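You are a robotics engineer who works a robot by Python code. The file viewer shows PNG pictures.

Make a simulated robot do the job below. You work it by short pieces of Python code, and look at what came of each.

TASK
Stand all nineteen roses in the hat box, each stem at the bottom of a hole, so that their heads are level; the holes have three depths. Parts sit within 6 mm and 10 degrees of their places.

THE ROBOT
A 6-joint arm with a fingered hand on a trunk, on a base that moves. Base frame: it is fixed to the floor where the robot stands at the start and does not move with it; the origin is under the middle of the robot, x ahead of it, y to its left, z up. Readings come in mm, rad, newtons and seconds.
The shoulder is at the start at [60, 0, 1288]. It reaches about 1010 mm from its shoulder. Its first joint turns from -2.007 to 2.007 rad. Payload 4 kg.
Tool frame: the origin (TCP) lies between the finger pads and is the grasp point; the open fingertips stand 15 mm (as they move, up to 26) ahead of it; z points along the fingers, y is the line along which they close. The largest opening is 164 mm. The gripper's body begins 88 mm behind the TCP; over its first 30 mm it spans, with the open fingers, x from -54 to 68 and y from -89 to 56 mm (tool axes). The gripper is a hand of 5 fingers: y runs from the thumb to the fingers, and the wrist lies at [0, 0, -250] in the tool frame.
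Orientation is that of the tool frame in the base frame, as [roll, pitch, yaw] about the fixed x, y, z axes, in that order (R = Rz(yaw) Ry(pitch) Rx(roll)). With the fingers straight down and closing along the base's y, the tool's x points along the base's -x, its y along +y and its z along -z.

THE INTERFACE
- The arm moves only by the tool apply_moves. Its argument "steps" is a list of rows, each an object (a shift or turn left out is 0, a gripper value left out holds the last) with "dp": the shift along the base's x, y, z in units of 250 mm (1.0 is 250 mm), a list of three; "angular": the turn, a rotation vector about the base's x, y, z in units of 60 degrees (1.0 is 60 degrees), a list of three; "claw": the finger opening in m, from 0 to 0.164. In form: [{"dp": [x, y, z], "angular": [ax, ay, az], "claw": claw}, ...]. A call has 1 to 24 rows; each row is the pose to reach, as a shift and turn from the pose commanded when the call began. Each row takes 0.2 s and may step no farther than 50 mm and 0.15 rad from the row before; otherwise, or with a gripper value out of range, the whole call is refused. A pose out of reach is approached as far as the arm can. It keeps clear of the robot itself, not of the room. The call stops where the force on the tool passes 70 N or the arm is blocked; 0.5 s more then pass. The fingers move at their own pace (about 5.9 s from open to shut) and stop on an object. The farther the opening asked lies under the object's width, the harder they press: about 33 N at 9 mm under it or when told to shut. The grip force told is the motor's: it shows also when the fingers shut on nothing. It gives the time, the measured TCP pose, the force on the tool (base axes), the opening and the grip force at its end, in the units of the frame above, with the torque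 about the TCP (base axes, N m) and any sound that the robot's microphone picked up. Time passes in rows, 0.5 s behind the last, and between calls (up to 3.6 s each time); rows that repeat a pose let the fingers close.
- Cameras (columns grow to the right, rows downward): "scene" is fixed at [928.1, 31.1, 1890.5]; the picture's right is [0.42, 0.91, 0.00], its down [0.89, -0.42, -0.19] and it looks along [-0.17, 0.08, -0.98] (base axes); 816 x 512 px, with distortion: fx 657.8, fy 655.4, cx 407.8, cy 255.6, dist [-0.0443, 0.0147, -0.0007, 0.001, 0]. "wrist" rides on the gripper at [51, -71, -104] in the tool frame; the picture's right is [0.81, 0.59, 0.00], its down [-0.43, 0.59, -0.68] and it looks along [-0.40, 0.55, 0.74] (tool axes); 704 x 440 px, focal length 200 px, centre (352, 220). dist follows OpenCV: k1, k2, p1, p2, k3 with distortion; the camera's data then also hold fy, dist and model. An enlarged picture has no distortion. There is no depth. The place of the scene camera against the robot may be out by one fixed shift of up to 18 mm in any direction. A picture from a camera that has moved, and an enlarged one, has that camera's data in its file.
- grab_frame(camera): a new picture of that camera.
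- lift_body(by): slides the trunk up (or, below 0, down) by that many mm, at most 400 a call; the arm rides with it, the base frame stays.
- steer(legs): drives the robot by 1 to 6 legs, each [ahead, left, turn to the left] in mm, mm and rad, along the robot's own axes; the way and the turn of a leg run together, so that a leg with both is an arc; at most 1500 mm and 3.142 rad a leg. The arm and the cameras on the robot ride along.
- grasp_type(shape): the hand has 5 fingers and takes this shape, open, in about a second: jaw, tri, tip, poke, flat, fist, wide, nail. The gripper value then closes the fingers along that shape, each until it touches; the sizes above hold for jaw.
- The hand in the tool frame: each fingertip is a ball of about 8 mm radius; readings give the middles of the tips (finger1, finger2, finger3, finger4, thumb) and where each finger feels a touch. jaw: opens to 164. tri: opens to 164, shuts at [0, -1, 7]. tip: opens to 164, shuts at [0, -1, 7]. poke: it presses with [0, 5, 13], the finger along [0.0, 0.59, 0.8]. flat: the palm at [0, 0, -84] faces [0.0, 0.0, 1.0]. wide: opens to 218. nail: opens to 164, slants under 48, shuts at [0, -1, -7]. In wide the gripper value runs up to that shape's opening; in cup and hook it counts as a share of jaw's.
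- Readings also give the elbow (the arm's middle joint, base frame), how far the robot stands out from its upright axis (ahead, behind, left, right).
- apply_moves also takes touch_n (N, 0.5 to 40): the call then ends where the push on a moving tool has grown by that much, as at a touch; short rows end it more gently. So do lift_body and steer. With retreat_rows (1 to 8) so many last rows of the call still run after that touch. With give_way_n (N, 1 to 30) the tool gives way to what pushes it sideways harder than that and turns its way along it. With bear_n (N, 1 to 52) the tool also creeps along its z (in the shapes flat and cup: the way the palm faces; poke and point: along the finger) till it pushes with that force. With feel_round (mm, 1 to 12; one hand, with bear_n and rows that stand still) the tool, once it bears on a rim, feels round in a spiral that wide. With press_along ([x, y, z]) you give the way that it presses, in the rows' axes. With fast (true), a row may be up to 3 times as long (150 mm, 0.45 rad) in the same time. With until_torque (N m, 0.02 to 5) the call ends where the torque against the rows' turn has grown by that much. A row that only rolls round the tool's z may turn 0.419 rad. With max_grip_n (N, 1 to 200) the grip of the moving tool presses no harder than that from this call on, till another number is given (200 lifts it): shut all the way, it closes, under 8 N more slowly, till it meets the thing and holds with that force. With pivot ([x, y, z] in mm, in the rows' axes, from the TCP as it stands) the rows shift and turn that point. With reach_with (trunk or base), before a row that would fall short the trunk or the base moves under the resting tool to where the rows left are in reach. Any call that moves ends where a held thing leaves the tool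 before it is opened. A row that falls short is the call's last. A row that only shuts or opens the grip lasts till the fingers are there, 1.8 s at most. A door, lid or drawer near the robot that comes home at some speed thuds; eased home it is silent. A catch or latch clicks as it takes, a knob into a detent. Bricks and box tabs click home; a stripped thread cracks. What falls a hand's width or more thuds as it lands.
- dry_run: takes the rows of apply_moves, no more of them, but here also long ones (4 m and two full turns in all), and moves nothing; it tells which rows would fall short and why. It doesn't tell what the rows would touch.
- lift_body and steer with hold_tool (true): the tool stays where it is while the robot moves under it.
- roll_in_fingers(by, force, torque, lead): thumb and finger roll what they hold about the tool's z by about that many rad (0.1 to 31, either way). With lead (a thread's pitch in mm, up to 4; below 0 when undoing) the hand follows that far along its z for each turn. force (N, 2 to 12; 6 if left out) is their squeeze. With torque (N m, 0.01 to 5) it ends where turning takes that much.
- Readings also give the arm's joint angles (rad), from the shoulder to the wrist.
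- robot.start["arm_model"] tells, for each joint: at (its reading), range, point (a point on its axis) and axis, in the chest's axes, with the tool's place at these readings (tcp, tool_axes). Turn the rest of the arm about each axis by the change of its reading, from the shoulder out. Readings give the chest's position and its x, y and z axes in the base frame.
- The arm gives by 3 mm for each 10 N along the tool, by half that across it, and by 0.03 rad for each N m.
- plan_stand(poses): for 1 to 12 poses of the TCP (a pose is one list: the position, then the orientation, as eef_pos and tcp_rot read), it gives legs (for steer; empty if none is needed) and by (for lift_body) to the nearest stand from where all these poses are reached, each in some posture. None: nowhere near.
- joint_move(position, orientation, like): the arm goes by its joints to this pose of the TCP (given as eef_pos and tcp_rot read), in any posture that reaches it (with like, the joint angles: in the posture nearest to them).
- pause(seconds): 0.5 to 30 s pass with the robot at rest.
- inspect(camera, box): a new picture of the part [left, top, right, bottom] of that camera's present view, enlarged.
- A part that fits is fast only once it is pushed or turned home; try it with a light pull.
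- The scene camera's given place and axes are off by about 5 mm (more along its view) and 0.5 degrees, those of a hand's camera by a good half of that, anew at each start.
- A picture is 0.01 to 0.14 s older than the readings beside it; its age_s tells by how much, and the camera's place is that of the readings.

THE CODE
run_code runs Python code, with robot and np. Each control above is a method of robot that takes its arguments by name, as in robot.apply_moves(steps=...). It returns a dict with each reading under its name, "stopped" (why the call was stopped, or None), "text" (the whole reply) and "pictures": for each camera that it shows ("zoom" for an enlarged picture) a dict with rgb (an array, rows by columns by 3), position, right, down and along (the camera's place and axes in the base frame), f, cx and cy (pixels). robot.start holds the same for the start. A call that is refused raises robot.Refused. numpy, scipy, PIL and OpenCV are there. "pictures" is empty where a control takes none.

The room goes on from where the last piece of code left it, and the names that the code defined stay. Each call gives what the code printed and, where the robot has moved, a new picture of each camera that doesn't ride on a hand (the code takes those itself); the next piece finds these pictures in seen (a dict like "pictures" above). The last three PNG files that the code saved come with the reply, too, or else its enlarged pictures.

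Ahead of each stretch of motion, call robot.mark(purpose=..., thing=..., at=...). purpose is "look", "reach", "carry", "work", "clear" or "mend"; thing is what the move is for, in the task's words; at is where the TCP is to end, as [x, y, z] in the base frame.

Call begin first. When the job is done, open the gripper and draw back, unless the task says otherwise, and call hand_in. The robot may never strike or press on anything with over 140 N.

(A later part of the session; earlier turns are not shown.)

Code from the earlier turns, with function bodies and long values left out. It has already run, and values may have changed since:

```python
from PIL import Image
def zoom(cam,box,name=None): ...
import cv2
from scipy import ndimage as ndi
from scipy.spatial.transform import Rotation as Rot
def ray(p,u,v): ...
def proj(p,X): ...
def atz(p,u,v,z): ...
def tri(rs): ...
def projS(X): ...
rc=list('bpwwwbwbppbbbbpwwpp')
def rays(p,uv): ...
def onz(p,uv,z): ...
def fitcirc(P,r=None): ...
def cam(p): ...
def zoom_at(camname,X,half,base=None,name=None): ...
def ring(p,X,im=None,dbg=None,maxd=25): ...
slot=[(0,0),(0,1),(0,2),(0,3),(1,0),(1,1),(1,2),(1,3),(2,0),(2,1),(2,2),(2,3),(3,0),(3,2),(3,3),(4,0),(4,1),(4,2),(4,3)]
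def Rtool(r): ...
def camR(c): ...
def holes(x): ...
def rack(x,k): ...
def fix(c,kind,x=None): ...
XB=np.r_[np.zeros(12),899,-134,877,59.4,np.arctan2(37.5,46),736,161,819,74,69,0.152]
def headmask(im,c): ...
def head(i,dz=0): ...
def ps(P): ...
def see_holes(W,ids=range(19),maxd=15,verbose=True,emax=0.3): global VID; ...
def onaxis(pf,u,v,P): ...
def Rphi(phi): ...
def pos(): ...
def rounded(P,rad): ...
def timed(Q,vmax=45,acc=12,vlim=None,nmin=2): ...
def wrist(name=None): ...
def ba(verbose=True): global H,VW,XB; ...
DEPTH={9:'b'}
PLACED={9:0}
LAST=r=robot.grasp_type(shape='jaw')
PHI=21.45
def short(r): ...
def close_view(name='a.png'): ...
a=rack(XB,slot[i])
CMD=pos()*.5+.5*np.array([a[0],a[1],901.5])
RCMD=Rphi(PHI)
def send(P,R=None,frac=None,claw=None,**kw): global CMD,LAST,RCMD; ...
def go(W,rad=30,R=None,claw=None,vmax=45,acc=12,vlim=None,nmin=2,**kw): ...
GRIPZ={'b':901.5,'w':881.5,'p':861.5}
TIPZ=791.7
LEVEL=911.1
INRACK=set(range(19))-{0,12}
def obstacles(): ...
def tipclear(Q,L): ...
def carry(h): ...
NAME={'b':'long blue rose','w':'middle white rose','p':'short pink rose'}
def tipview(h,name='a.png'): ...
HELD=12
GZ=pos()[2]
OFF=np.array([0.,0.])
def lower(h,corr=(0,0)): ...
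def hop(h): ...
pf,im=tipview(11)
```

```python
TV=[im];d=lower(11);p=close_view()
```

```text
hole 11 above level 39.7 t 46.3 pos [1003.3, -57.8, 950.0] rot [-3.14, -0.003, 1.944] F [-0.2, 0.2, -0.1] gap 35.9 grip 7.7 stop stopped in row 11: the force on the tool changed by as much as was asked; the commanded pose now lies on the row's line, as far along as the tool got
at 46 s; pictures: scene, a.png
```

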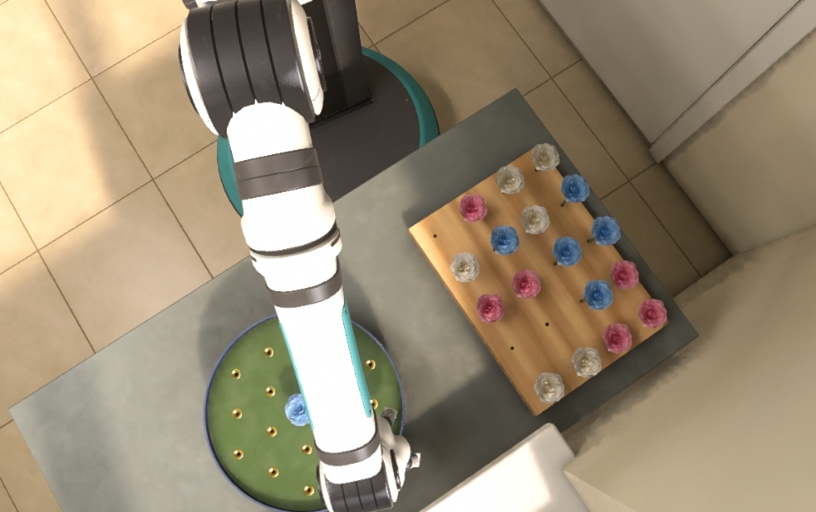

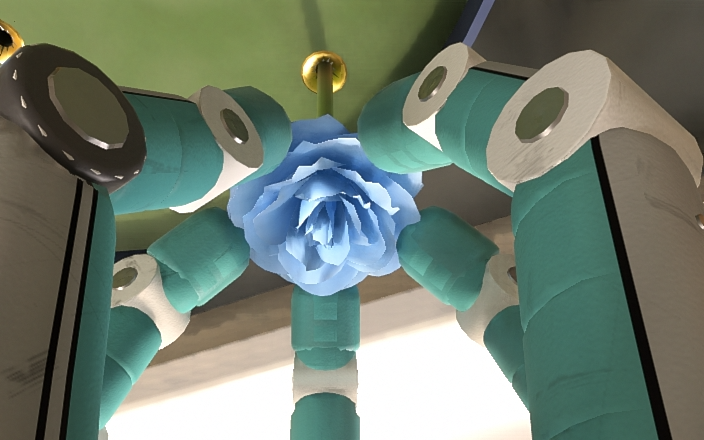

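```python
DEPTH[11]='p'
def darkc(im):
    g=cv2.GaussianBlur(im.astype(np.float32).max(2),(0,0),2);m=ndi.binary_opening(g<62,iterations=6)
    m[:110]=0;m[300:]=0;m[:,:270]=0;m[:,470:]=0
    lab,nl=ndi.label(m)
    if nl==0: return None
    k=1+np.argmax(ndi.sum(m,lab,range(1,nl+1)));v,u=ndi.center_of_mass(lab==k);return np.array([u,v])
print(darkc(im))
hop(15);pf,im=tipview(15);c=darkc(im);print(c)
assert np.linalg.norm(c-[370,193])<25
d=lower(15);p=close_view('b.png')
```

```text
[363.1 188.5]
hop z 999 t 47.9 pos [1014.2, -117.2, 984.0] rot [3.141, -0.002, 1.943] F [0.2, -0.6, 0.1] gap 36.4 grip 8.1 stop None
[363.4 183.9]
hole 15 above level 19.1 t 51.9 pos [1014.4, -117.6, 929.4] rot [-3.14, -0.001, 1.942] F [-0.4, -0.7, -0.2] gap 36.4 grip 7.5 stop stopped in row 18: the force on the tool changed by as much as was asked; the commanded pose now lies on the row's line, as far along as the tool got
at 52 s; pictures: scene, a.png, b.png
```

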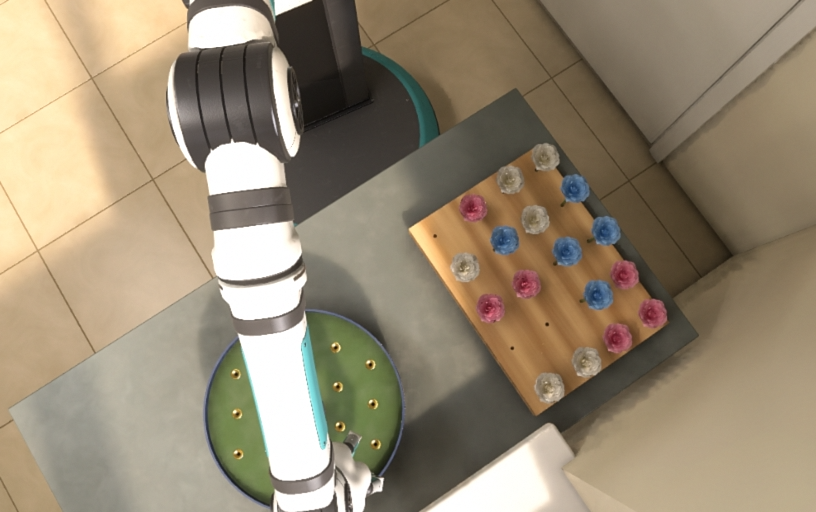

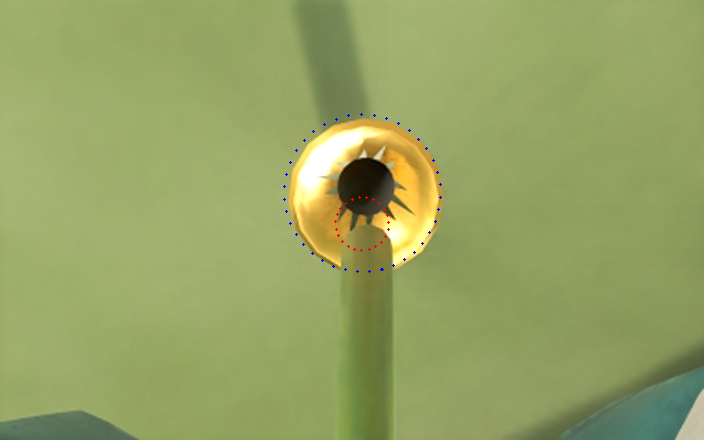

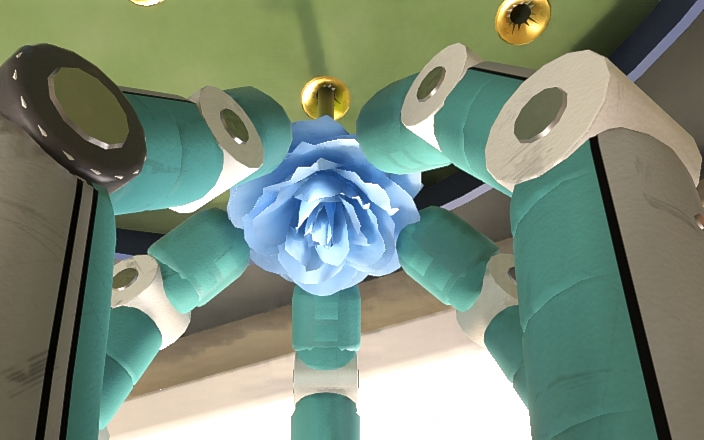

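```python
DEPTH[15]='w'
def stemtip(im):
    g=cv2.GaussianBlur(im.astype(np.float32),(0,0),1.5)
    gx=np.abs(cv2.Sobel(g,cv2.CV_32F,1,0)).sum(2);GX=cv2.Sobel(g,cv2.CV_32F,1,0);GY=cv2.Sobel(g,cv2.CV_32F,0,1)
    pr=gx[285:330].mean(0);us=np.arange(290,450)
    sc=np.array([[np.sqrt(pr[u-w]*pr[u+w]) for u in us] for w in (25,26,27,28)]).max(0);u0=us[sc.argmax()]
    # walk up the stem till its colour ends
    col=g[:,u0-8:u0+9]
    for v in range(310,170,-1):
        if np.median(np.abs(col[v]-col[v+7]).sum(1))>45: break
    return np.array([u0,v+26.])
def aim(h,name='a.png'):
    pf,im=tipview(h,None);raw=pf['rgb'];c=darkc(raw);s=stemtip(raw);L=GZ-TIPZ
    T=atz(pf,*s,pos()[2]-L);Hc=atz(pf,c[0]+1.5,c[1]+2,H[h][2]-2.3) if c is not None else H[h]
    if np.linalg.norm((Hc-H[h])[:2])>2.5: print('hole odd',Hc-H[h]);Hc=H[h]
    cv2.circle(im,(int(s[0]),int(s[1])),26,(255,0,255),1)
    if c is not None: cv2.circle(im,(int(c[0]),int(c[1])),3,(0,255,255),-1)
    TV.append(im)
    if name: Image.fromarray(im).save(name)
    corr=(Hc-T)[:2];print('aim',h,'tip',s,'hole-pred',(Hc-H[h])[:2],'tip-tcp',(T-pos())[:2],'corr',corr)
    return corr,(T-pos())[:2]
print(stemtip(pf['rgb']),atz(pf,*stemtip(pf['rgb']),984-109)-[1014.2,-117.2,984])
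OFF=(atz(pf,367,250,984-109)-[1014.2,-117.2,984])[:2]*.7
hop(18);corr,o=aim(18)
```

```text
[366. 248.] [   2.   -1. -109.]
hop z 999 t 53.9 pos [1022.4, -176.4, 984.6] rot [3.138, 0.001, 1.953] F [-0.8, 0.1, -0.4] gap 36.6 grip 8.2 stop None
aim 18 tip [387. 239.] hole-pred [0.7 0.2] tip-tcp [3.5 0.5] corr [-1.6 -1.1]
at 54 s; pictures: scene, a.png
```

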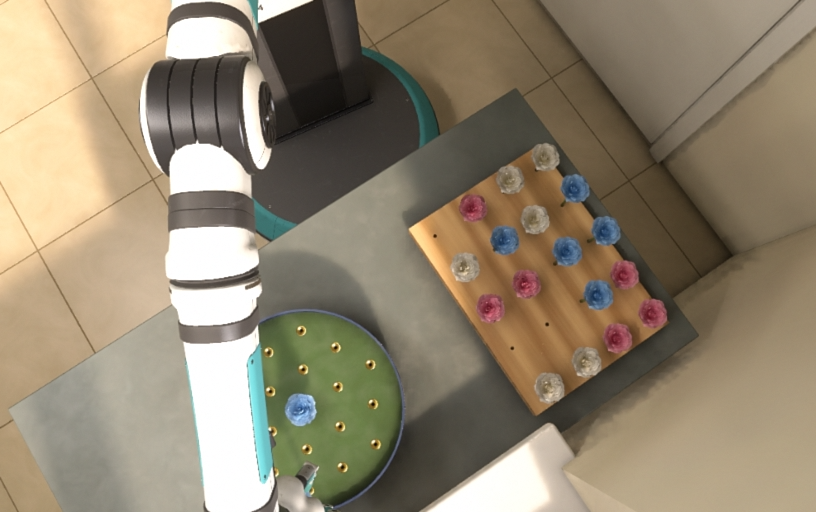

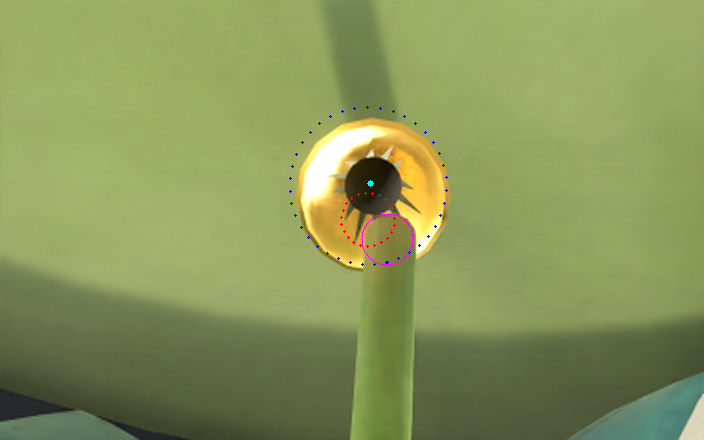

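```python
def lower(h,corr,o):
    assert np.linalg.norm(corr)<7
    c=rc[HELD];zb=GZ+9.6+{'b':0,'w':20,'p':40}[c];t=CMD[:2]+np.array(corr)
    rel={'b':[70,67,64.5,62,57,52,47,42,40,38,36,31.3,26.6,22,20,18,16,11.3,6.6,2,0,-2,-4,-5],
         'w':[50,47,44.5,42,37,32,27,22,20,18,16,11.3,6.6,2,0,-2,-4,-5],
         'p':[30,27,24.5,22,17,12,7,2,0,-2,-4,-5]}[c]
    r=send([[*(t+o*np.clip((rel[2]-z)/28,0,1)),zb+z] for z in rel],touch_n=2.0);d=pos()[2]-zb
    print('HOLE',h,'above level',round(d,1),end=' ');short({**r,'stopped':r['stopped'] and r['stopped'][:45]});return d
def kind(d):
    k=int(round(d/20));assert abs(d-20*k)<3.5 and 0<=k<=2 and LAST['stopped'],d
    return 'bwp'[k]
d=lower(18,corr,o);p=close_view();DEPTH[18]=kind(d);print(DEPTH)
```

```text
HOLE 18 above level 29.5 t 57.2 pos [1024.7, -177.6, 939.8] rot [3.139, 0.003, 1.953] F [-2.0, -0.6, -0.9] gap 36.6 grip 8.1 stop stopped in row 14: the force on the tool chan
Traceback (most recent call last):
  File "code30", line 12, in <module>
    d=lower(18,corr,o);p=close_view();DEPTH[18]=kind(d);print(DEPTH)
                                                ~~~~^^^
  File "code30", line 10, in kind
    k=int(round(d/20));assert abs(d-20*k)<3.5 and 0<=k<=2 and LAST['stopped'],d
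                              ^^^^^^^^^^^^^^^^^^^^^^^^^^^^^^^^^^^^^^^^^^^^^^^
AssertionError: 29.499999999999886
at 57 s; pictures: scene, a.png
```

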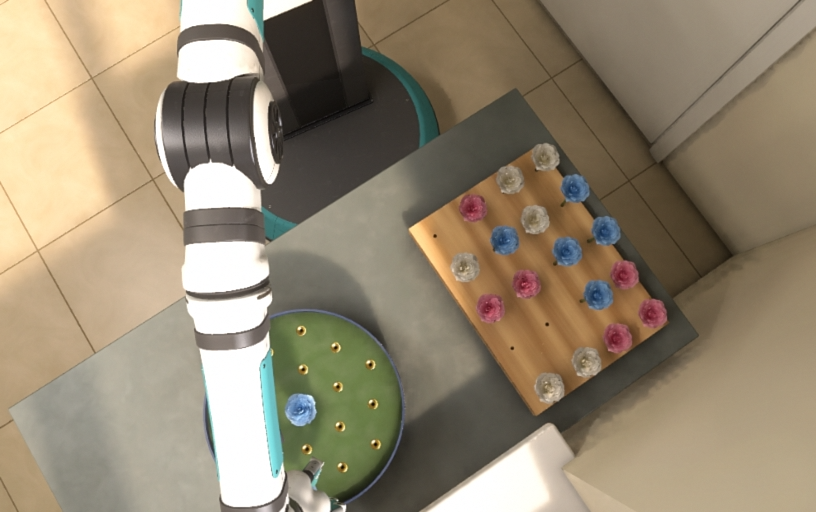

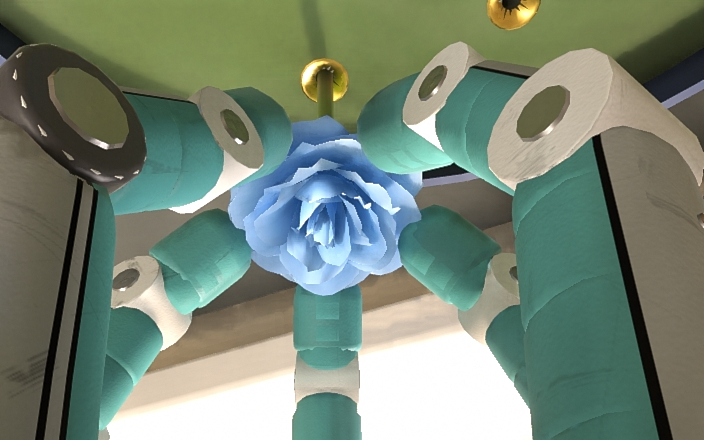

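```python
REL={'b':[70,67,64.5,62,57,52,47,42,40,38,36,31.3,26.6,22,20,18,16,11.3,6.6,2,0,-2,-4,-5],
     'w':[50,47,44.5,42,37,32,27,22,20,18,16,11.3,6.6,2,0,-2,-4,-5],
     'p':[30,27,24.5,22,17,12,7,2,0,-2,-4,-5]}
def zbot(): return GZ+9.6+{'b':0,'w':20,'p':40}[rc[HELD]]
def report(h):
    d=pos()[2]-zbot();print('HOLE',h,'above level',round(d,1),end=' ');short({**LAST,'stopped':LAST['stopped'] and LAST['stopped'][:45]});return d
def lower(h,corr,o):
    assert np.linalg.norm(corr)<7
    t=CMD[:2]+np.array(corr);rel=REL[rc[HELD]]
    send([[*(t+o*.7*np.clip((rel[2]-z)/50,0,1)),zbot()+z] for z in rel],touch_n=2.5);return report(h)
def lower_on(h,shift):
    t=CMD[:2]+np.array(shift);d=pos()[2]-zbot()
    send([[*t,zbot()+z] for z in REL[rc[HELD]] if z<d-1],touch_n=3);return report(h)
d=lower_on(18,[-1.7,-.3]);p=close_view();DEPTH[18]=kind(d);print(DEPTH)
```

```text
HOLE 18 above level -1.0 t 60.2 pos [1022.2, -177.4, 909.3] rot [3.138, 0.001, 1.953] F [0.3, 0.5, 1.8] gap 36.6 grip 7.8 stop stopped in row 12: the force on the tool chan
{9: 'b', 10: 'w', 11: 'p', 15: 'w', 18: 'b'}
at 60 s; pictures: scene, a.png
```

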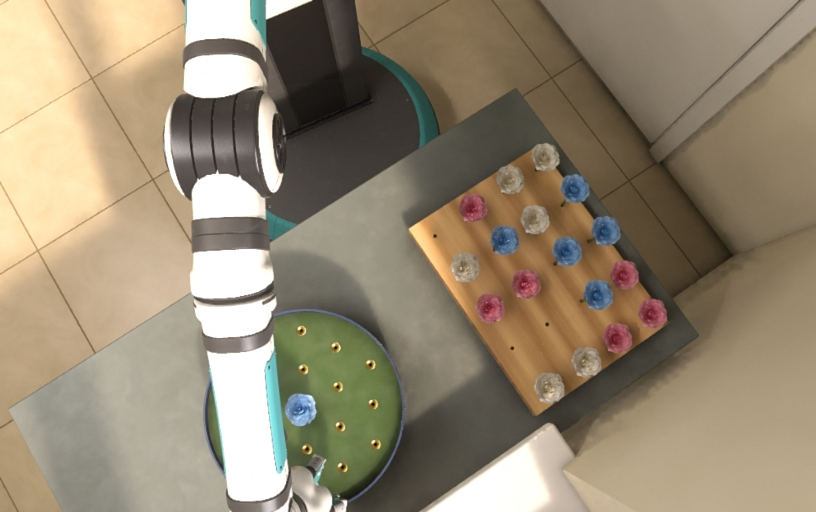

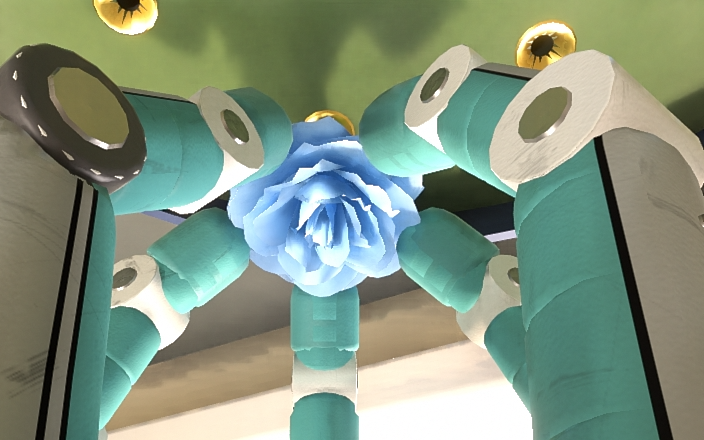

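```python
def release(h):
    global HELD
    a=CMD.copy();robot.mark(purpose='clear',thing=NAME[rc[HELD]]+' standing in its hole',at=[float(a[0]),float(a[1]),float(a[2]+34)])
    r=send([a,a+[0,0,3],a+[0,0,12],a+[0,0,25],a+[0,0,34]],claw=46);PLACED[h]=HELD;HELD=None;print('release',end=' ');short(r)
def pick(i,name=None):
    global HELD,GZ,OFF
    a=rack(XB,slot[i]);hd=head(i);m=(a+hd)/2;z=GRIPZ[rc[i]];s=CMD.copy()
    robot.mark(purpose='reach',thing=NAME[rc[i]]+' in the rack',at=[float(a[0]),float(a[1]),z])
    u=(m-s)[:2];u/=np.linalg.norm(u)
    zt=max([GRIPZ[rc[j]] for j in INRACK])+56
    Q=rounded([s,[*(s[:2]+u*25),958],[*(m[:2]-u*130),max(zt,950)],[m[0],m[1],zt+4],[m[0],m[1],z+14],[a[0],a[1],z]],[20,60,30,6])
    P,f=timed(Q,vmax=48,vlim=lambda s,L:np.where(L-s<30,14,14+(L-s-30)*.6))
    P=np.vstack([P,P[-1],P[-1]]);f=np.r_[f,1,1]
    r=send(P,Rphi(PHI),f,[56]*(len(P)-2)+[50,0],max_grip_n=7);print('pick',i,'err',pos()-[a[0],a[1],z],end=' ');short(r)
    print('   touch',r.get('touch'))
    HELD=i;INRACK.discard(i);GZ=pos()[2];OFF=np.zeros(2)
    p=zoom('wrist',[270,130,450,280]);TV.append(p['rgb'])
    assert 33<r['finger_gap']<41 and r['gripper_force']>4 and not r['stopped']
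def sheet(name='a.png'):
    global TV
    L=[cv2.resize(t,(528,330),interpolation=cv2.INTER_AREA) for t in TV[-9:]];TV=[]
    nc=2 if len(L) in (2,4) else min(3,len(L))
    while len(L)%nc: L.append(L[0]*0)
    Image.fromarray(np.vstack([np.hstack(L[k:k+nc]) for k in range(0,len(L),nc)])).save(name)
TV=[]
release(18);pick(5);carry(14);corr,o=aim(14,None);sheet()
```

```text
release t 62.5 pos [1022.8, -178.1, 944.1] rot [3.136, 0.003, 1.953] F [0.2, -0.5, 0.3] gap 44.9 grip 0.1 stop None
pick 5 err [ 0.2  0.5 -0.2] t 68.2 pos [803.8, 249.2, 901.3] rot [3.141, 0.004, 1.942] F [-0.4, -0.6, 0.8] gap 38.0 grip 7.2 stop None
   touch [[20.2, -5.9, 5.4], [11.7, 16.2, 5.9], [-12.8, 17.2, 6.0], [-21.7, -5.7, 6.1], [0.4, -21.3, 7.1]]
carry z 1029 t 72.8 pos [964.7, -155.0, 984.4] rot [3.141, 0.002, 1.942] F [-0.2, -0.1, -0.5] gap 38.4 grip 7.2 stop None
hole odd [-2.4  1.2 -2.3]
aim 14 tip [349. 226.] hole-pred [0. 0.] tip-tcp [-0.1 -0.9] corr [ 2.9 -0.2]
at 73 s; pictures: scene, a.png
```

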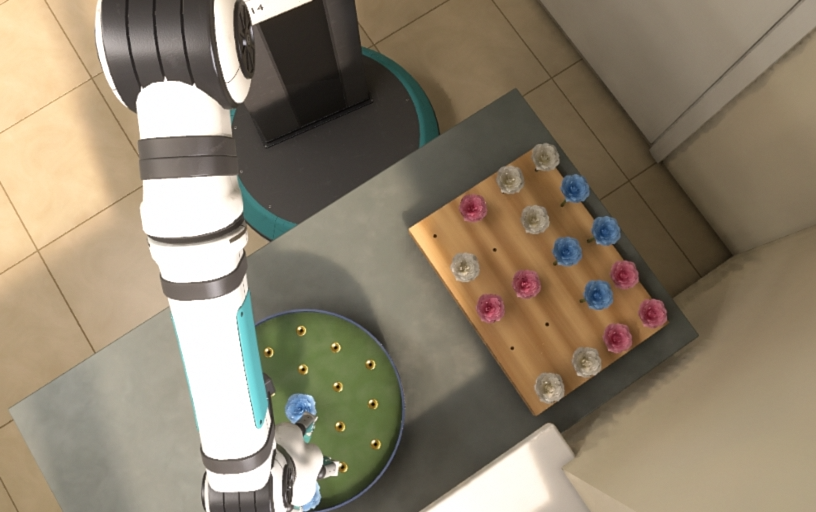

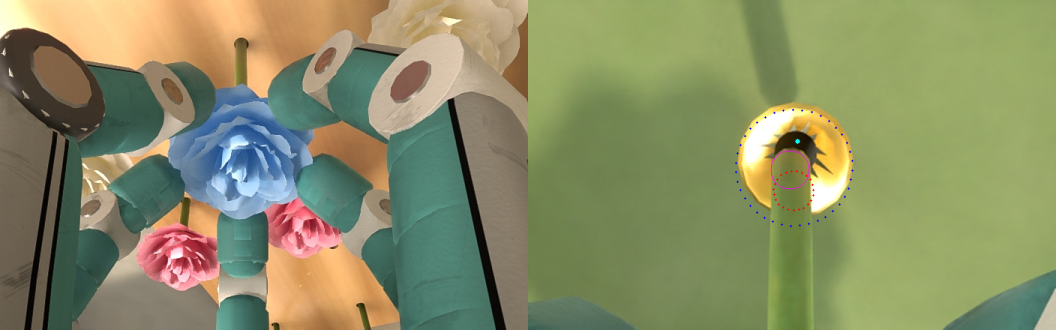

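```python
def send(P,R=None,frac=None,claw=None,**kw):
    global LAST,CMD,RCMD
    P=np.array(P,float);p0=CMD.copy();rv=np.zeros(3) if R is None else Rot.from_matrix(R@RCMD.T).as_rotvec()
    frac=np.arange(1,len(P)+1)/len(P) if frac is None else frac
    rows=[]
    for k,p in enumerate(P):
        row={'dp':[float(a) for a in (p-p0)/250],'angular':[float(a) for a in rv*frac[k]/(np.pi/3)]}
        c=claw[k] if isinstance(claw,(list,np.ndarray)) else claw
        if c is not None: row['claw']=float(c)/1000
        rows.append(row)
    LAST=robot.apply_moves(steps=rows,**kw);T=P[-1]
    if LAST['stopped'] and 'touch_n' in kw:
        z=pos()[2];CMD=np.array([np.interp(z,P[::-1,2],P[::-1,0]),np.interp(z,P[::-1,2],P[::-1,1]),z])
    elif LAST['stopped'] or np.linalg.norm(pos()-T)>5: CMD=pos();print('!!',LAST['text'])
    else: CMD=T+.25*(pos()-T)
    if R is not None: RCMD=R
    RCMD=Rot.from_rotvec(.2*Rot.from_matrix(Rtool(LAST)@RCMD.T).as_rotvec()).as_matrix()@RCMD
    return LAST
def ringc(pf,h,s):
    g=cv2.GaussianBlur(pf['rgb'].astype(np.float32),(0,0),1.2)+4
    a=np.log(g[...,0]/g[...,1]);m=(a>0.06)|(g.min(2)>235)
    m=ndi.binary_opening(ndi.binary_closing(m,iterations=3),iterations=2)
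    u0,v0=proj(pf,H[h]);vv,uu=np.mgrid[:m.shape[0],:m.shape[1]];m&=(np.hypot(uu-u0,vv-v0)<115)
    pts=np.c_[uu[m],vv[m]].astype(np.int32);hull=cv2.convexHull(pts)[:,0,:]
    P=onz(pf,hull,H[h][2])[:,:2];c,r,e=fitcirc(P)
    return np.r_[c,H[h][2]],r,e
def aim(h,name=None):
    pf,im=tipview(h,None);raw=pf['rgb'];s=stemtip(raw);L=GZ-TIPZ
    T=atz(pf,*s,pos()[2]-L);Hc,rr,e=ringc(pf,h,s)
    ok=np.linalg.norm(Hc-H[h])<2.5 and abs(rr-7.7)<.5 and e<.4
    cv2.circle(im,(int(s[0]),int(s[1])),26,(255,0,255),2);c=proj(pf,Hc);cv2.circle(im,(int(c[0]),int(c[1])),3,(0,255,255),-1)
    TV.append(im)
    corr=(Hc-T)[:2];print('aim',h,'tip',s,'ring',round(rr,1),round(e,2),'hole-pred',(Hc-H[h])[:2],'tip-tcp',(T-pos())[:2],'corr',corr)
    if not ok or np.linalg.norm(corr)>5: sheet();raise Exception('check aim')
    return corr,(T-pos())[:2]
def probe(h):
    global OFF
    corr,o=aim(h);d=lower(h,corr,o);OFF=o*.6;TV.append(zoom('wrist',[270,130,450,280])['rgb'])
    try: DEPTH[h]=kind(d)
    except AssertionError: sheet();raise
    return DEPTH[h]
print(probe(14));sheet()
```

```text
aim 14 tip [349. 226.] ring 7.6 0.07 hole-pred [-1.   0.4] tip-tcp [-0.1 -0.9] corr [1.8 0.2]
HOLE 14 above level 38.7 t 75.7 pos [968.6, -155.4, 949.6] rot [3.14, 0.002, 1.942] F [-0.4, 0.2, 0.3] gap 38.2 grip 6.8 stop stopped in row 12: the force on the tool chan
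p
at 76 s; pictures: scene, a.png
```

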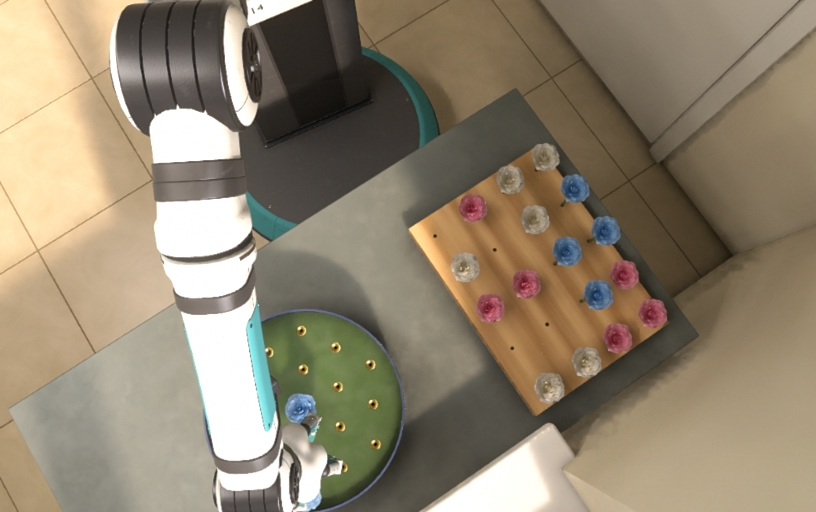

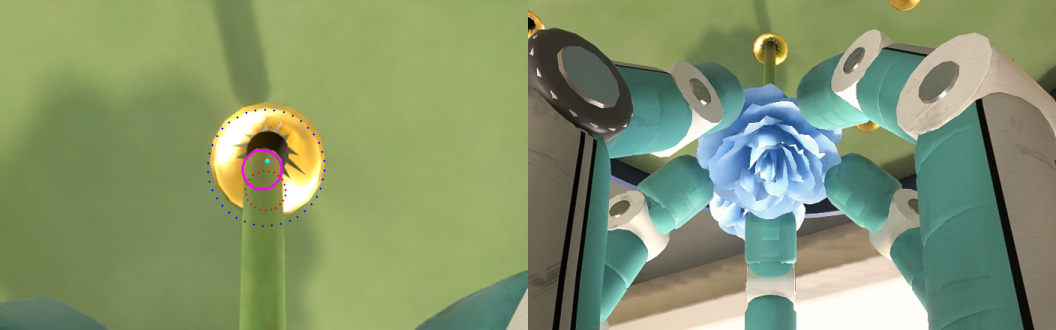

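```python
ORDER=[17,16,13,12,7,8,3,0,4,1,5,2,6]
def nexthole(): return [h for h in ORDER if h not in DEPTH][0]
def search(nmax=3):
    for k in range(nmax):
        h=nexthole();hop(h)
        if probe(h)=='b': break
    print(DEPTH);sheet();return h
h=search()
```

```text
hop z 999 t 77.5 pos [977.7, -215.5, 984.9] rot [3.14, 0.002, 1.942] F [-0.2, 0.3, 0.2] gap 37.8 grip 7.1 stop None
aim 17 tip [347. 224.] ring 7.7 0.09 hole-pred [-0.4  0.5] tip-tcp [-1.2 -1.3] corr [0.3 2. ]
HOLE 17 above level -1.1 t 82.7 pos [976.4, -214.4, 909.8] rot [3.136, -0.002, 1.942] F [-0.6, -1.0, 0.5] gap 38.7 grip 7.2 stop stopped in row 23: the force on the tool chan
{9: 'b', 10: 'w', 11: 'p', 15: 'w', 18: 'b', 14: 'p', 17: 'b'}
at 83 s; pictures: scene, a.png
```

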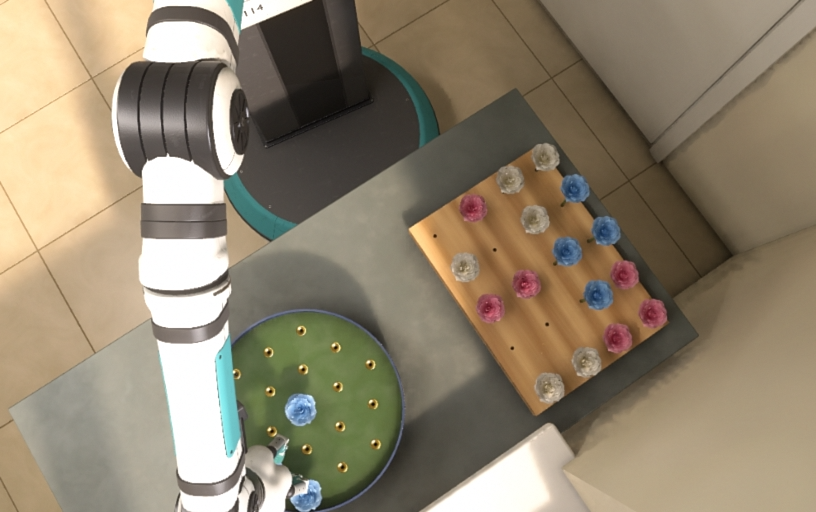

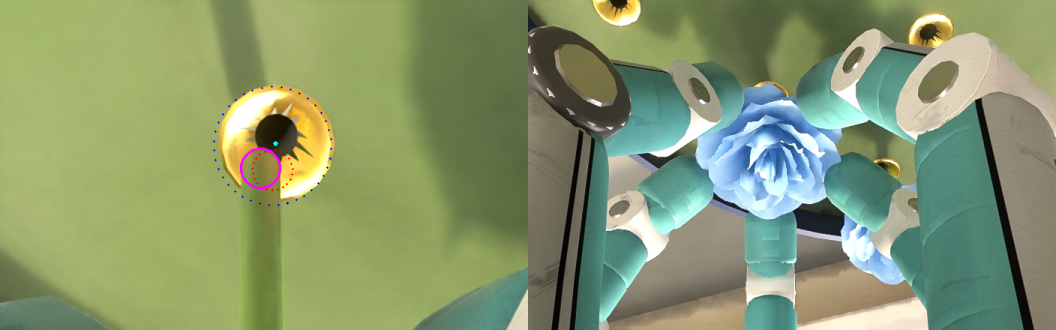

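```python
release(h);pick(13);h=nexthole();carry(h);print(probe(h),DEPTH);sheet()
```

```text
release t 84.9 pos [977.7, -214.9, 943.6] rot [-3.14, -0.001, 1.943] F [-0.6, -0.6, 0.7] gap 45.5 grip 0.1 stop None
pick 13 err [0.1 0.1 0.1] t 91.4 pos [941.6, 340.9, 901.6] rot [-3.14, -0.001, 1.943] F [1.0, -0.1, 0.2] gap 38.0 grip 7.1 stop None
   touch [[20.2, -6.1, 6.6], [13.0, 15.9, 6.2], [-13.5, 17.0, 6.4], [-19.1, -6.1, 6.1], [0.0, -19.9, 5.4]]
carry z 1042 t 96.6 pos [929.9, -251.4, 986.5] rot [-3.14, -0.001, 1.943] F [-0.7, -0.4, 0.0] gap 38.0 grip 6.8 stop None
aim 16 tip [342. 223.] ring 7.6 0.09 hole-pred [-0.6  0.1] tip-tcp [-1.3 -3. ] corr [1.6 1. ]
HOLE 16 above level 38.9 t 99.5 pos [932.1, -254.0, 950.1] rot [-3.14, -0.002, 1.943] F [-0.7, 0.9, 2.2] gap 38.0 grip 7.2 stop stopped in row 12: the force on the tool chan
p {9: 'b', 10: 'w', 11: 'p', 15: 'w', 18: 'b', 14: 'p', 17: 'b', 16: 'p'}
at 100 s; pictures: scene, a.png
```

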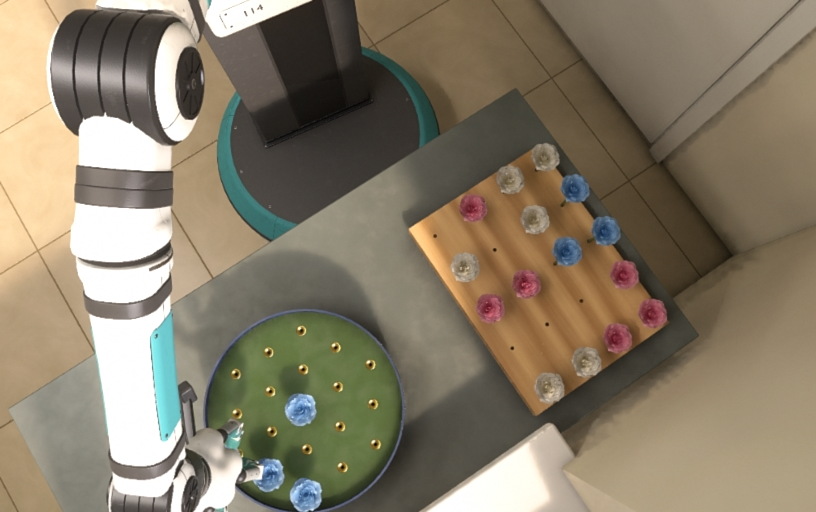

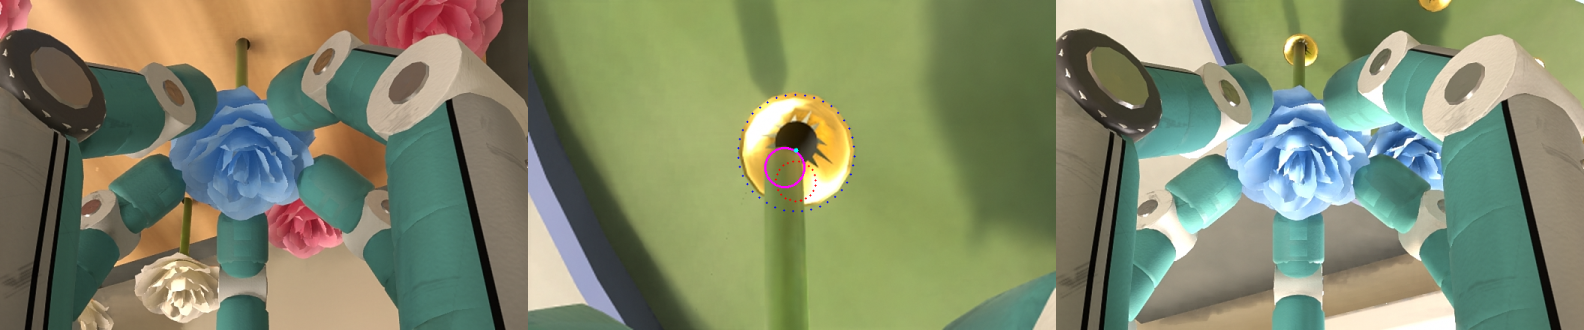

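```python
h=search()
```

```text
hop z 1000 t 101.4 pos [921.4, -191.6, 985.8] rot [-3.136, -0.001, 1.95] F [-0.6, -0.4, 0.9] gap 38.0 grip 7.3 stop None
aim 13 tip [348. 225.] ring 7.6 0.09 hole-pred [-1.1  0.3] tip-tcp [-1.8 -2.4] corr [0.4 0.1]
HOLE 13 above level 18.8 t 105.4 pos [920.7, -192.0, 930.0] rot [-3.139, 0.001, 1.949] F [-1.2, 0.5, 0.6] gap 37.2 grip 6.9 stop stopped in row 17: the force on the tool chan
hop z 1000 t 107.3 pos [875.8, -230.6, 986.0] rot [-3.141, 0.001, 1.949] F [0.5, 0.8, -0.5] gap 37.4 grip 6.5 stop None
aim 12 tip [346. 233.] ring 7.7 0.11 hole-pred [0.2 0.5] tip-tcp [-0.4 -2.2] corr [-0.6  1. ]
HOLE 12 above level 18.9 t 111.3 pos [873.2, -230.9, 930.1] rot [-3.141, 0.001, 1.949] F [0.5, -0.4, 1.3] gap 37.4 grip 6.6 stop stopped in row 17: the force on the tool chan
hop z 1000 t 113.2 pos [817.8, -209.9, 985.9] rot [-3.134, -0.002, 1.941] F [-0.5, 0.0, 0.5] gap 37.2 grip 7.0 stop None
aim 7 tip [345. 220.] ring 7.7 0.09 hole-pred [-0.   0.6] tip-tcp [-0.2 -1.1] corr [0.8 0.5]
HOLE 7 above level -1.6 t 118.5 pos [819.7, -209.5, 909.6] rot [-3.134, -0.002, 1.941] F [-0.7, -0.1, 1.1] gap 37.6 grip 6.8 stop stopped in row 24: the force on the tool chan
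{9: 'b', 10: 'w', 11: 'p', 15: 'w', 18: 'b', 14: 'p', 17: 'b', 16: 'p', 13: 'w', 12: 'w', 7: 'b'}
at 118 s; pictures: scene, a.png
```

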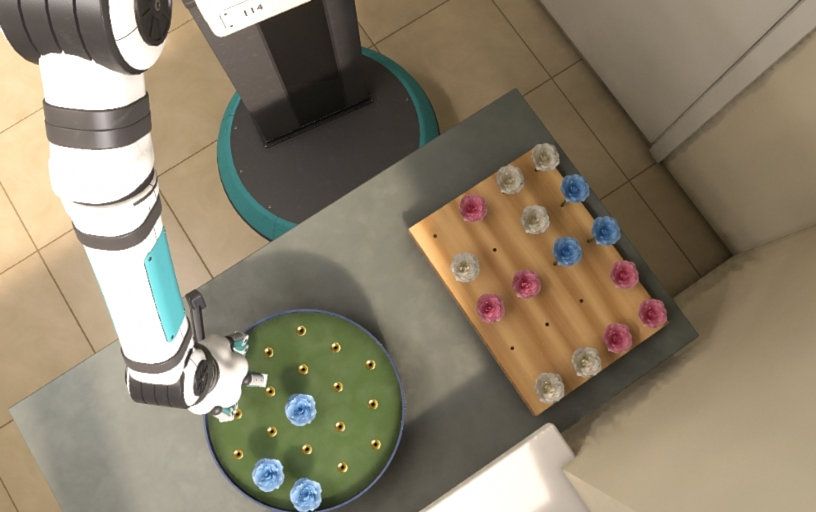

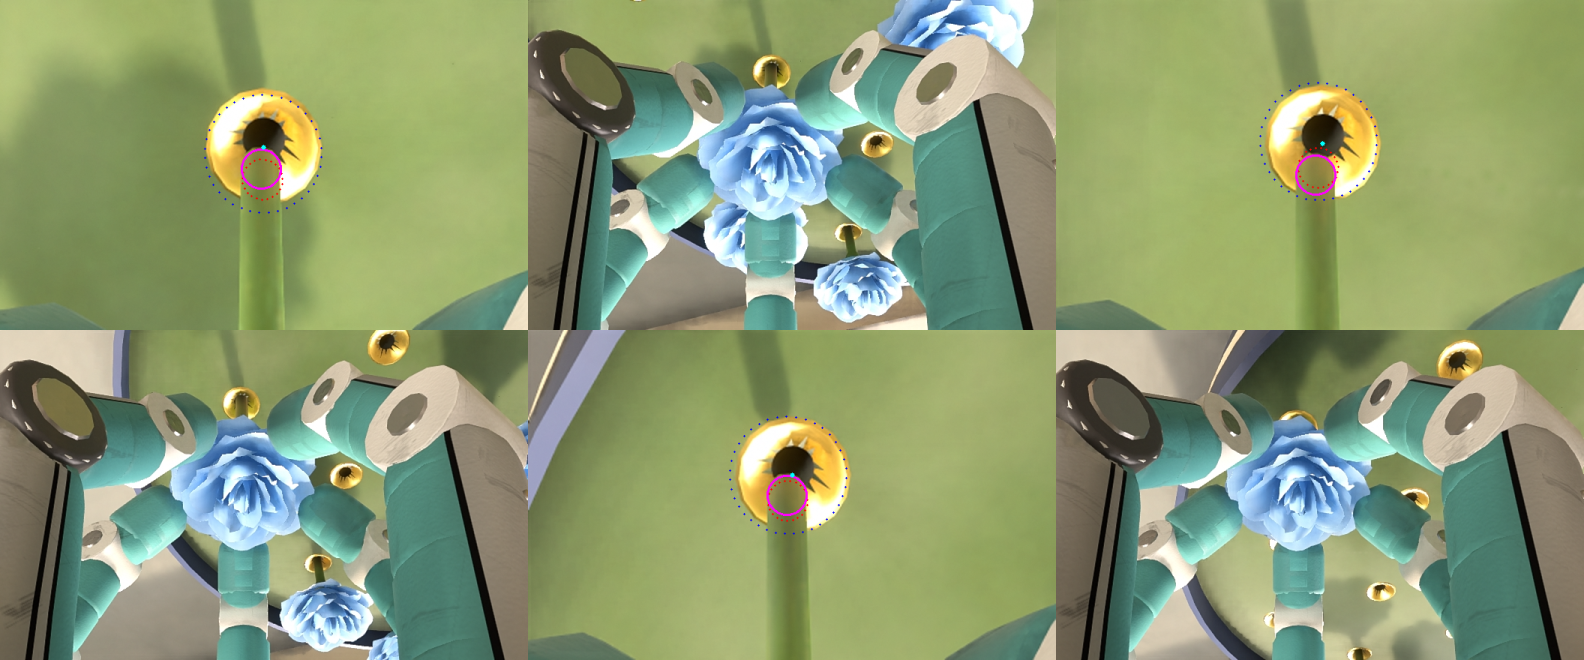

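```python
def zbot(): return GZ+9.0+{'b':0,'w':20,'p':40}[rc[HELD]]
release(h);pick(10);h=nexthole();carry(h);print(probe(h),DEPTH);sheet()
```

```text
release t 120.8 pos [819.6, -209.2, 944.1] rot [-3.134, -0.002, 1.941] F [0.1, -0.3, 0.0] gap 45.6 grip 0.0 stop None
pick 10 err [-0.2 -1.6  0.4] t 127.5 pos [867.0, 327.8, 901.9] rot [-3.142, -0.003, 1.946] F [0.3, 0.6, -0.4] gap 39.2 grip 4.7 stop None
   touch [[20.3, -6.1, 4.8], [12.2, 16.4, 5.9], [-13.1, 17.3, 5.7], [-21.2, -6.5, 6.0], [-0.1, -21.5, 6.3]]
carry z 1010 t 132.2 pos [864.7, -174.4, 984.7] rot [3.137, 0.002, 1.946] F [0.4, -0.8, 0.3] gap 39.2 grip 5.2 stop None
aim 8 tip [351. 230.] ring 7.7 0.1 hole-pred [ 0.4 -0.6] tip-tcp [ 1.3 -1.1] corr [-0.8  2. ]
HOLE 8 above level 40.3 t 134.9 pos [866.6, -171.6, 951.2] rot [3.138, 0.001, 1.946] F [-0.7, 0.6, 0.8] gap 38.8 grip 5.5 stop stopped in row 11: the force on the tool chan
p {9: 'b', 10: 'w', 11: 'p', 15: 'w', 18: 'b', 14: 'p', 17: 'b', 16: 'p', 13: 'w', 12: 'w', 7: 'b', 8: 'p'}
at 135 s; pictures: scene, a.png
```

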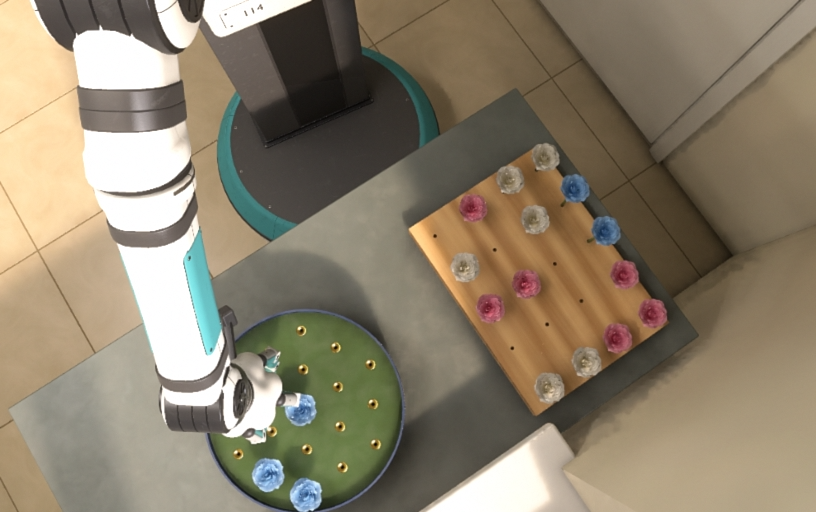

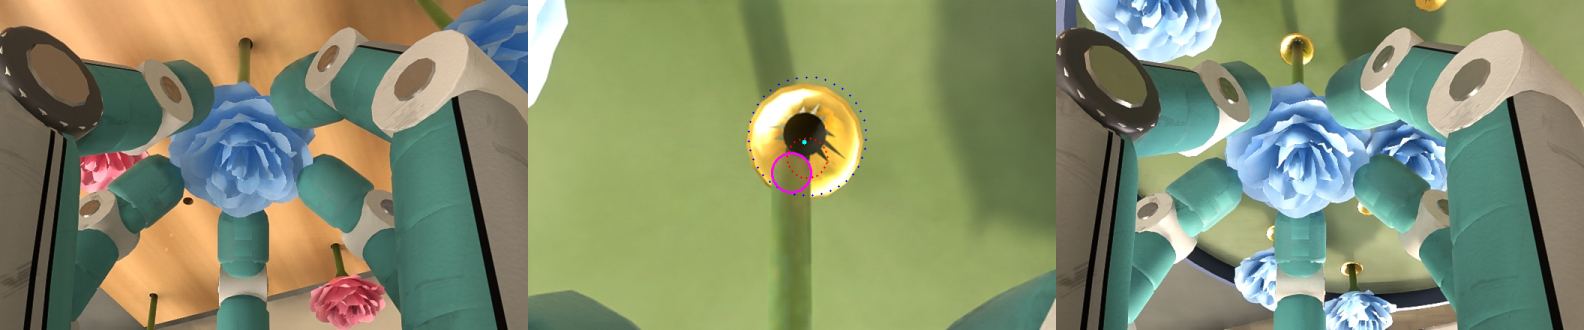

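```python
h=search()
```

```text
hop z 1000 t 136.6 pos [809.7, -150.4, 985.5] rot [3.139, -0.004, 1.946] F [0.2, 1.2, -0.8] gap 38.8 grip 4.6 stop None
aim 3 tip [349. 233.] ring 7.6 0.12 hole-pred [-1.3 -1.3] tip-tcp [-1.5 -2.3] corr [-0.8 -0.5]
HOLE 3 above level 21.9 t 140.3 pos [806.2, -152.8, 932.8] rot [3.139, -0.004, 1.946] F [0.7, -0.1, -0.9] gap 39.4 grip 4.9 stop stopped in row 16: the force on the tool chan
hop z 1000 t 142.1 pos [800.7, -90.3, 986.0] rot [3.141, -0.002, 1.946] F [0.0, 0.5, -0.7] gap 39.4 grip 4.5 stop None
aim 0 tip [355. 228.] ring 7.6 0.1 hole-pred [-0.2 -0.8] tip-tcp [-0.8 -2. ] corr [-1.3 -1.1]
HOLE 0 above level 38.6 t 145.0 pos [799.4, -90.1, 949.5] rot [3.139, 0.001, 1.945] F [0.6, 1.1, -0.6] gap 40.1 grip 6.6 stop stopped in row 12: the force on the tool chan
hop z 1000 t 146.8 pos [854.9, -112.4, 986.0] rot [3.139, 0.001, 1.945] F [-0.6, -0.4, -0.8] gap 39.1 grip 4.6 stop None
aim 4 tip [357. 224.] ring 7.7 0.04 hole-pred [-1.1  1. ] tip-tcp [-0.7 -0.2] corr [-0.2 -0.1]
HOLE 4 above level 20.2 t 150.8 pos [855.7, -111.6, 931.1] rot [3.139, 0.001, 1.945] F [-1.0, 0.0, 1.0] gap 39.8 grip 6.6 stop stopped in row 18: the force on the tool chan
{9: 'b', 10: 'w', 11: 'p', 15: 'w', 18: 'b', 14: 'p', 17: 'b', 16: 'p', 13: 'w', 12: 'w', 7: 'b', 8: 'p', 3: 'w', 0: 'p', 4: 'w'}
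at 151 s; pictures: scene, a.png
```

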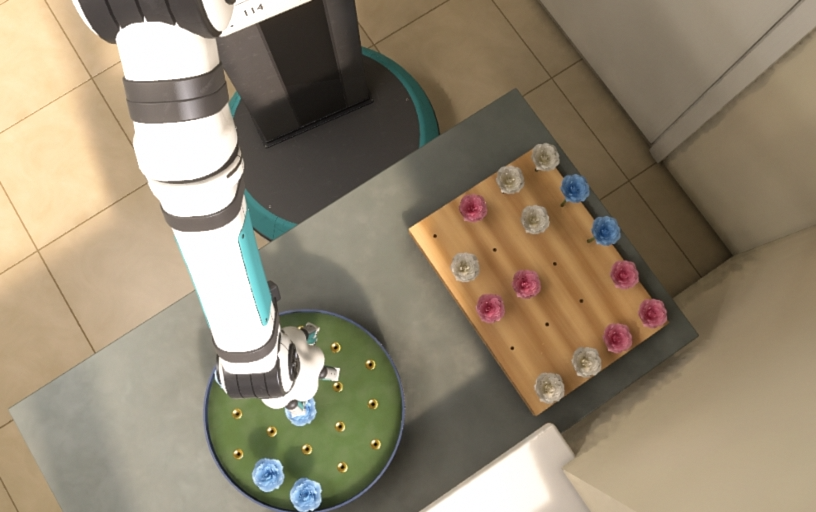

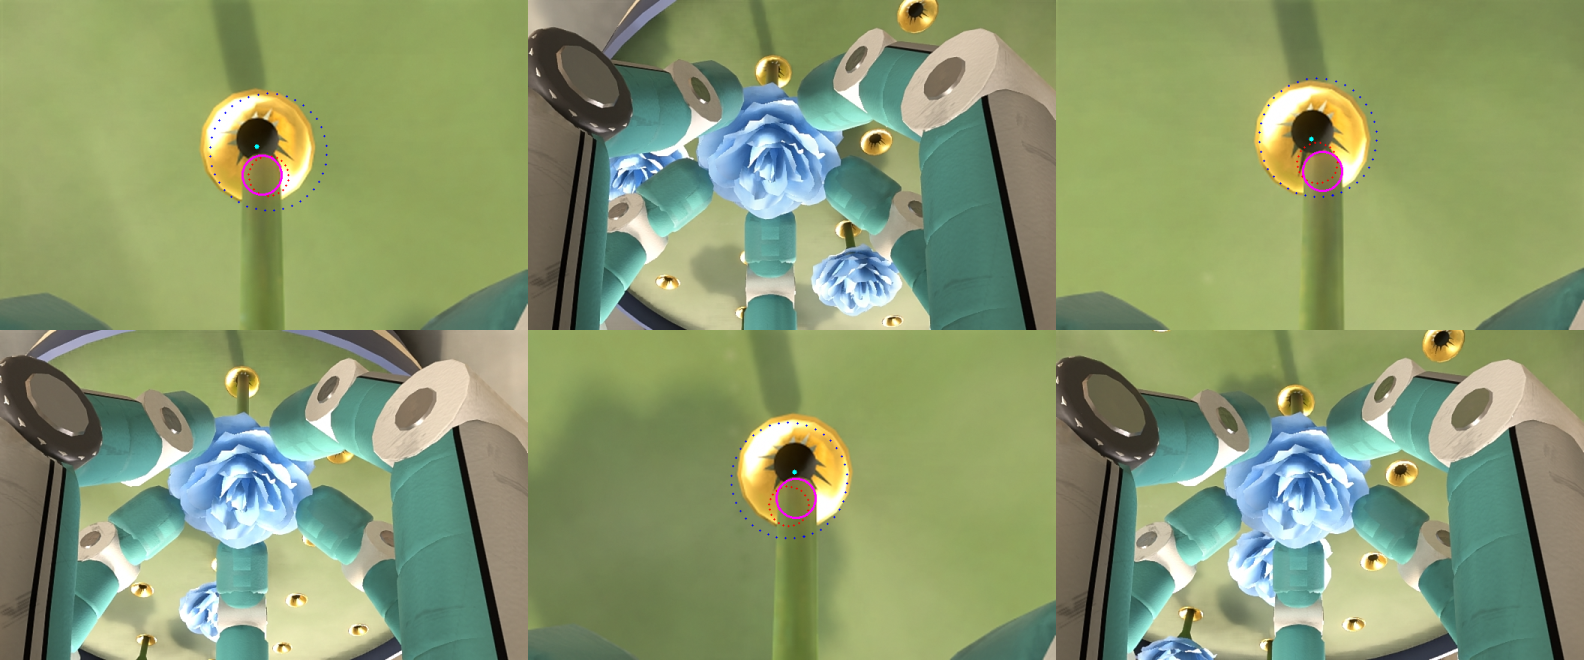

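```python
ORDER=[5,6,2,1];h=search(2)
```

```text
hop z 1000 t 152.9 pos [902.1, -73.4, 983.4] rot [-3.14, 0.004, 1.947] F [0.2, -0.8, -0.7] gap 40.3 grip 6.9 stop None
aim 5 tip [358. 222.] ring 7.7 0.13 hole-pred [-0.1 -0.5] tip-tcp [ 0.3 -2. ] corr [-1.  -0.8]
HOLE 5 above level 39.6 t 155.6 pos [901.4, -76.7, 950.5] rot [3.141, 0.002, 1.947] F [0.2, 0.5, 0.3] gap 40.3 grip 7.0 stop stopped in row 11: the force on the tool chan
hop z 1000 t 157.5 pos [947.5, -35.5, 986.3] rot [-3.14, 0.004, 1.947] F [1.2, 0.7, -0.1] gap 39.8 grip 5.1 stop None
aim 6 tip [354. 235.] ring 7.6 0.05 hole-pred [-1.5  1.4] tip-tcp [-0.9 -0.6] corr [-0.2 -0.1]
HOLE 6 above level 0.4 t 162.3 pos [946.3, -37.9, 911.3] rot [3.141, 0.002, 1.947] F [2.6, 0.6, -1.7] gap 40.5 grip 7.0 stop stopped in row 22: the force on the tool chan
{9: 'b', 10: 'w', 11: 'p', 15: 'w', 18: 'b', 14: 'p', 17: 'b', 16: 'p', 13: 'w', 12: 'w', 7: 'b', 8: 'p', 3: 'w', 0: 'p', 4: 'w', 5: 'p', 6: 'b'}
at 162 s; pictures: scene, a.png
```

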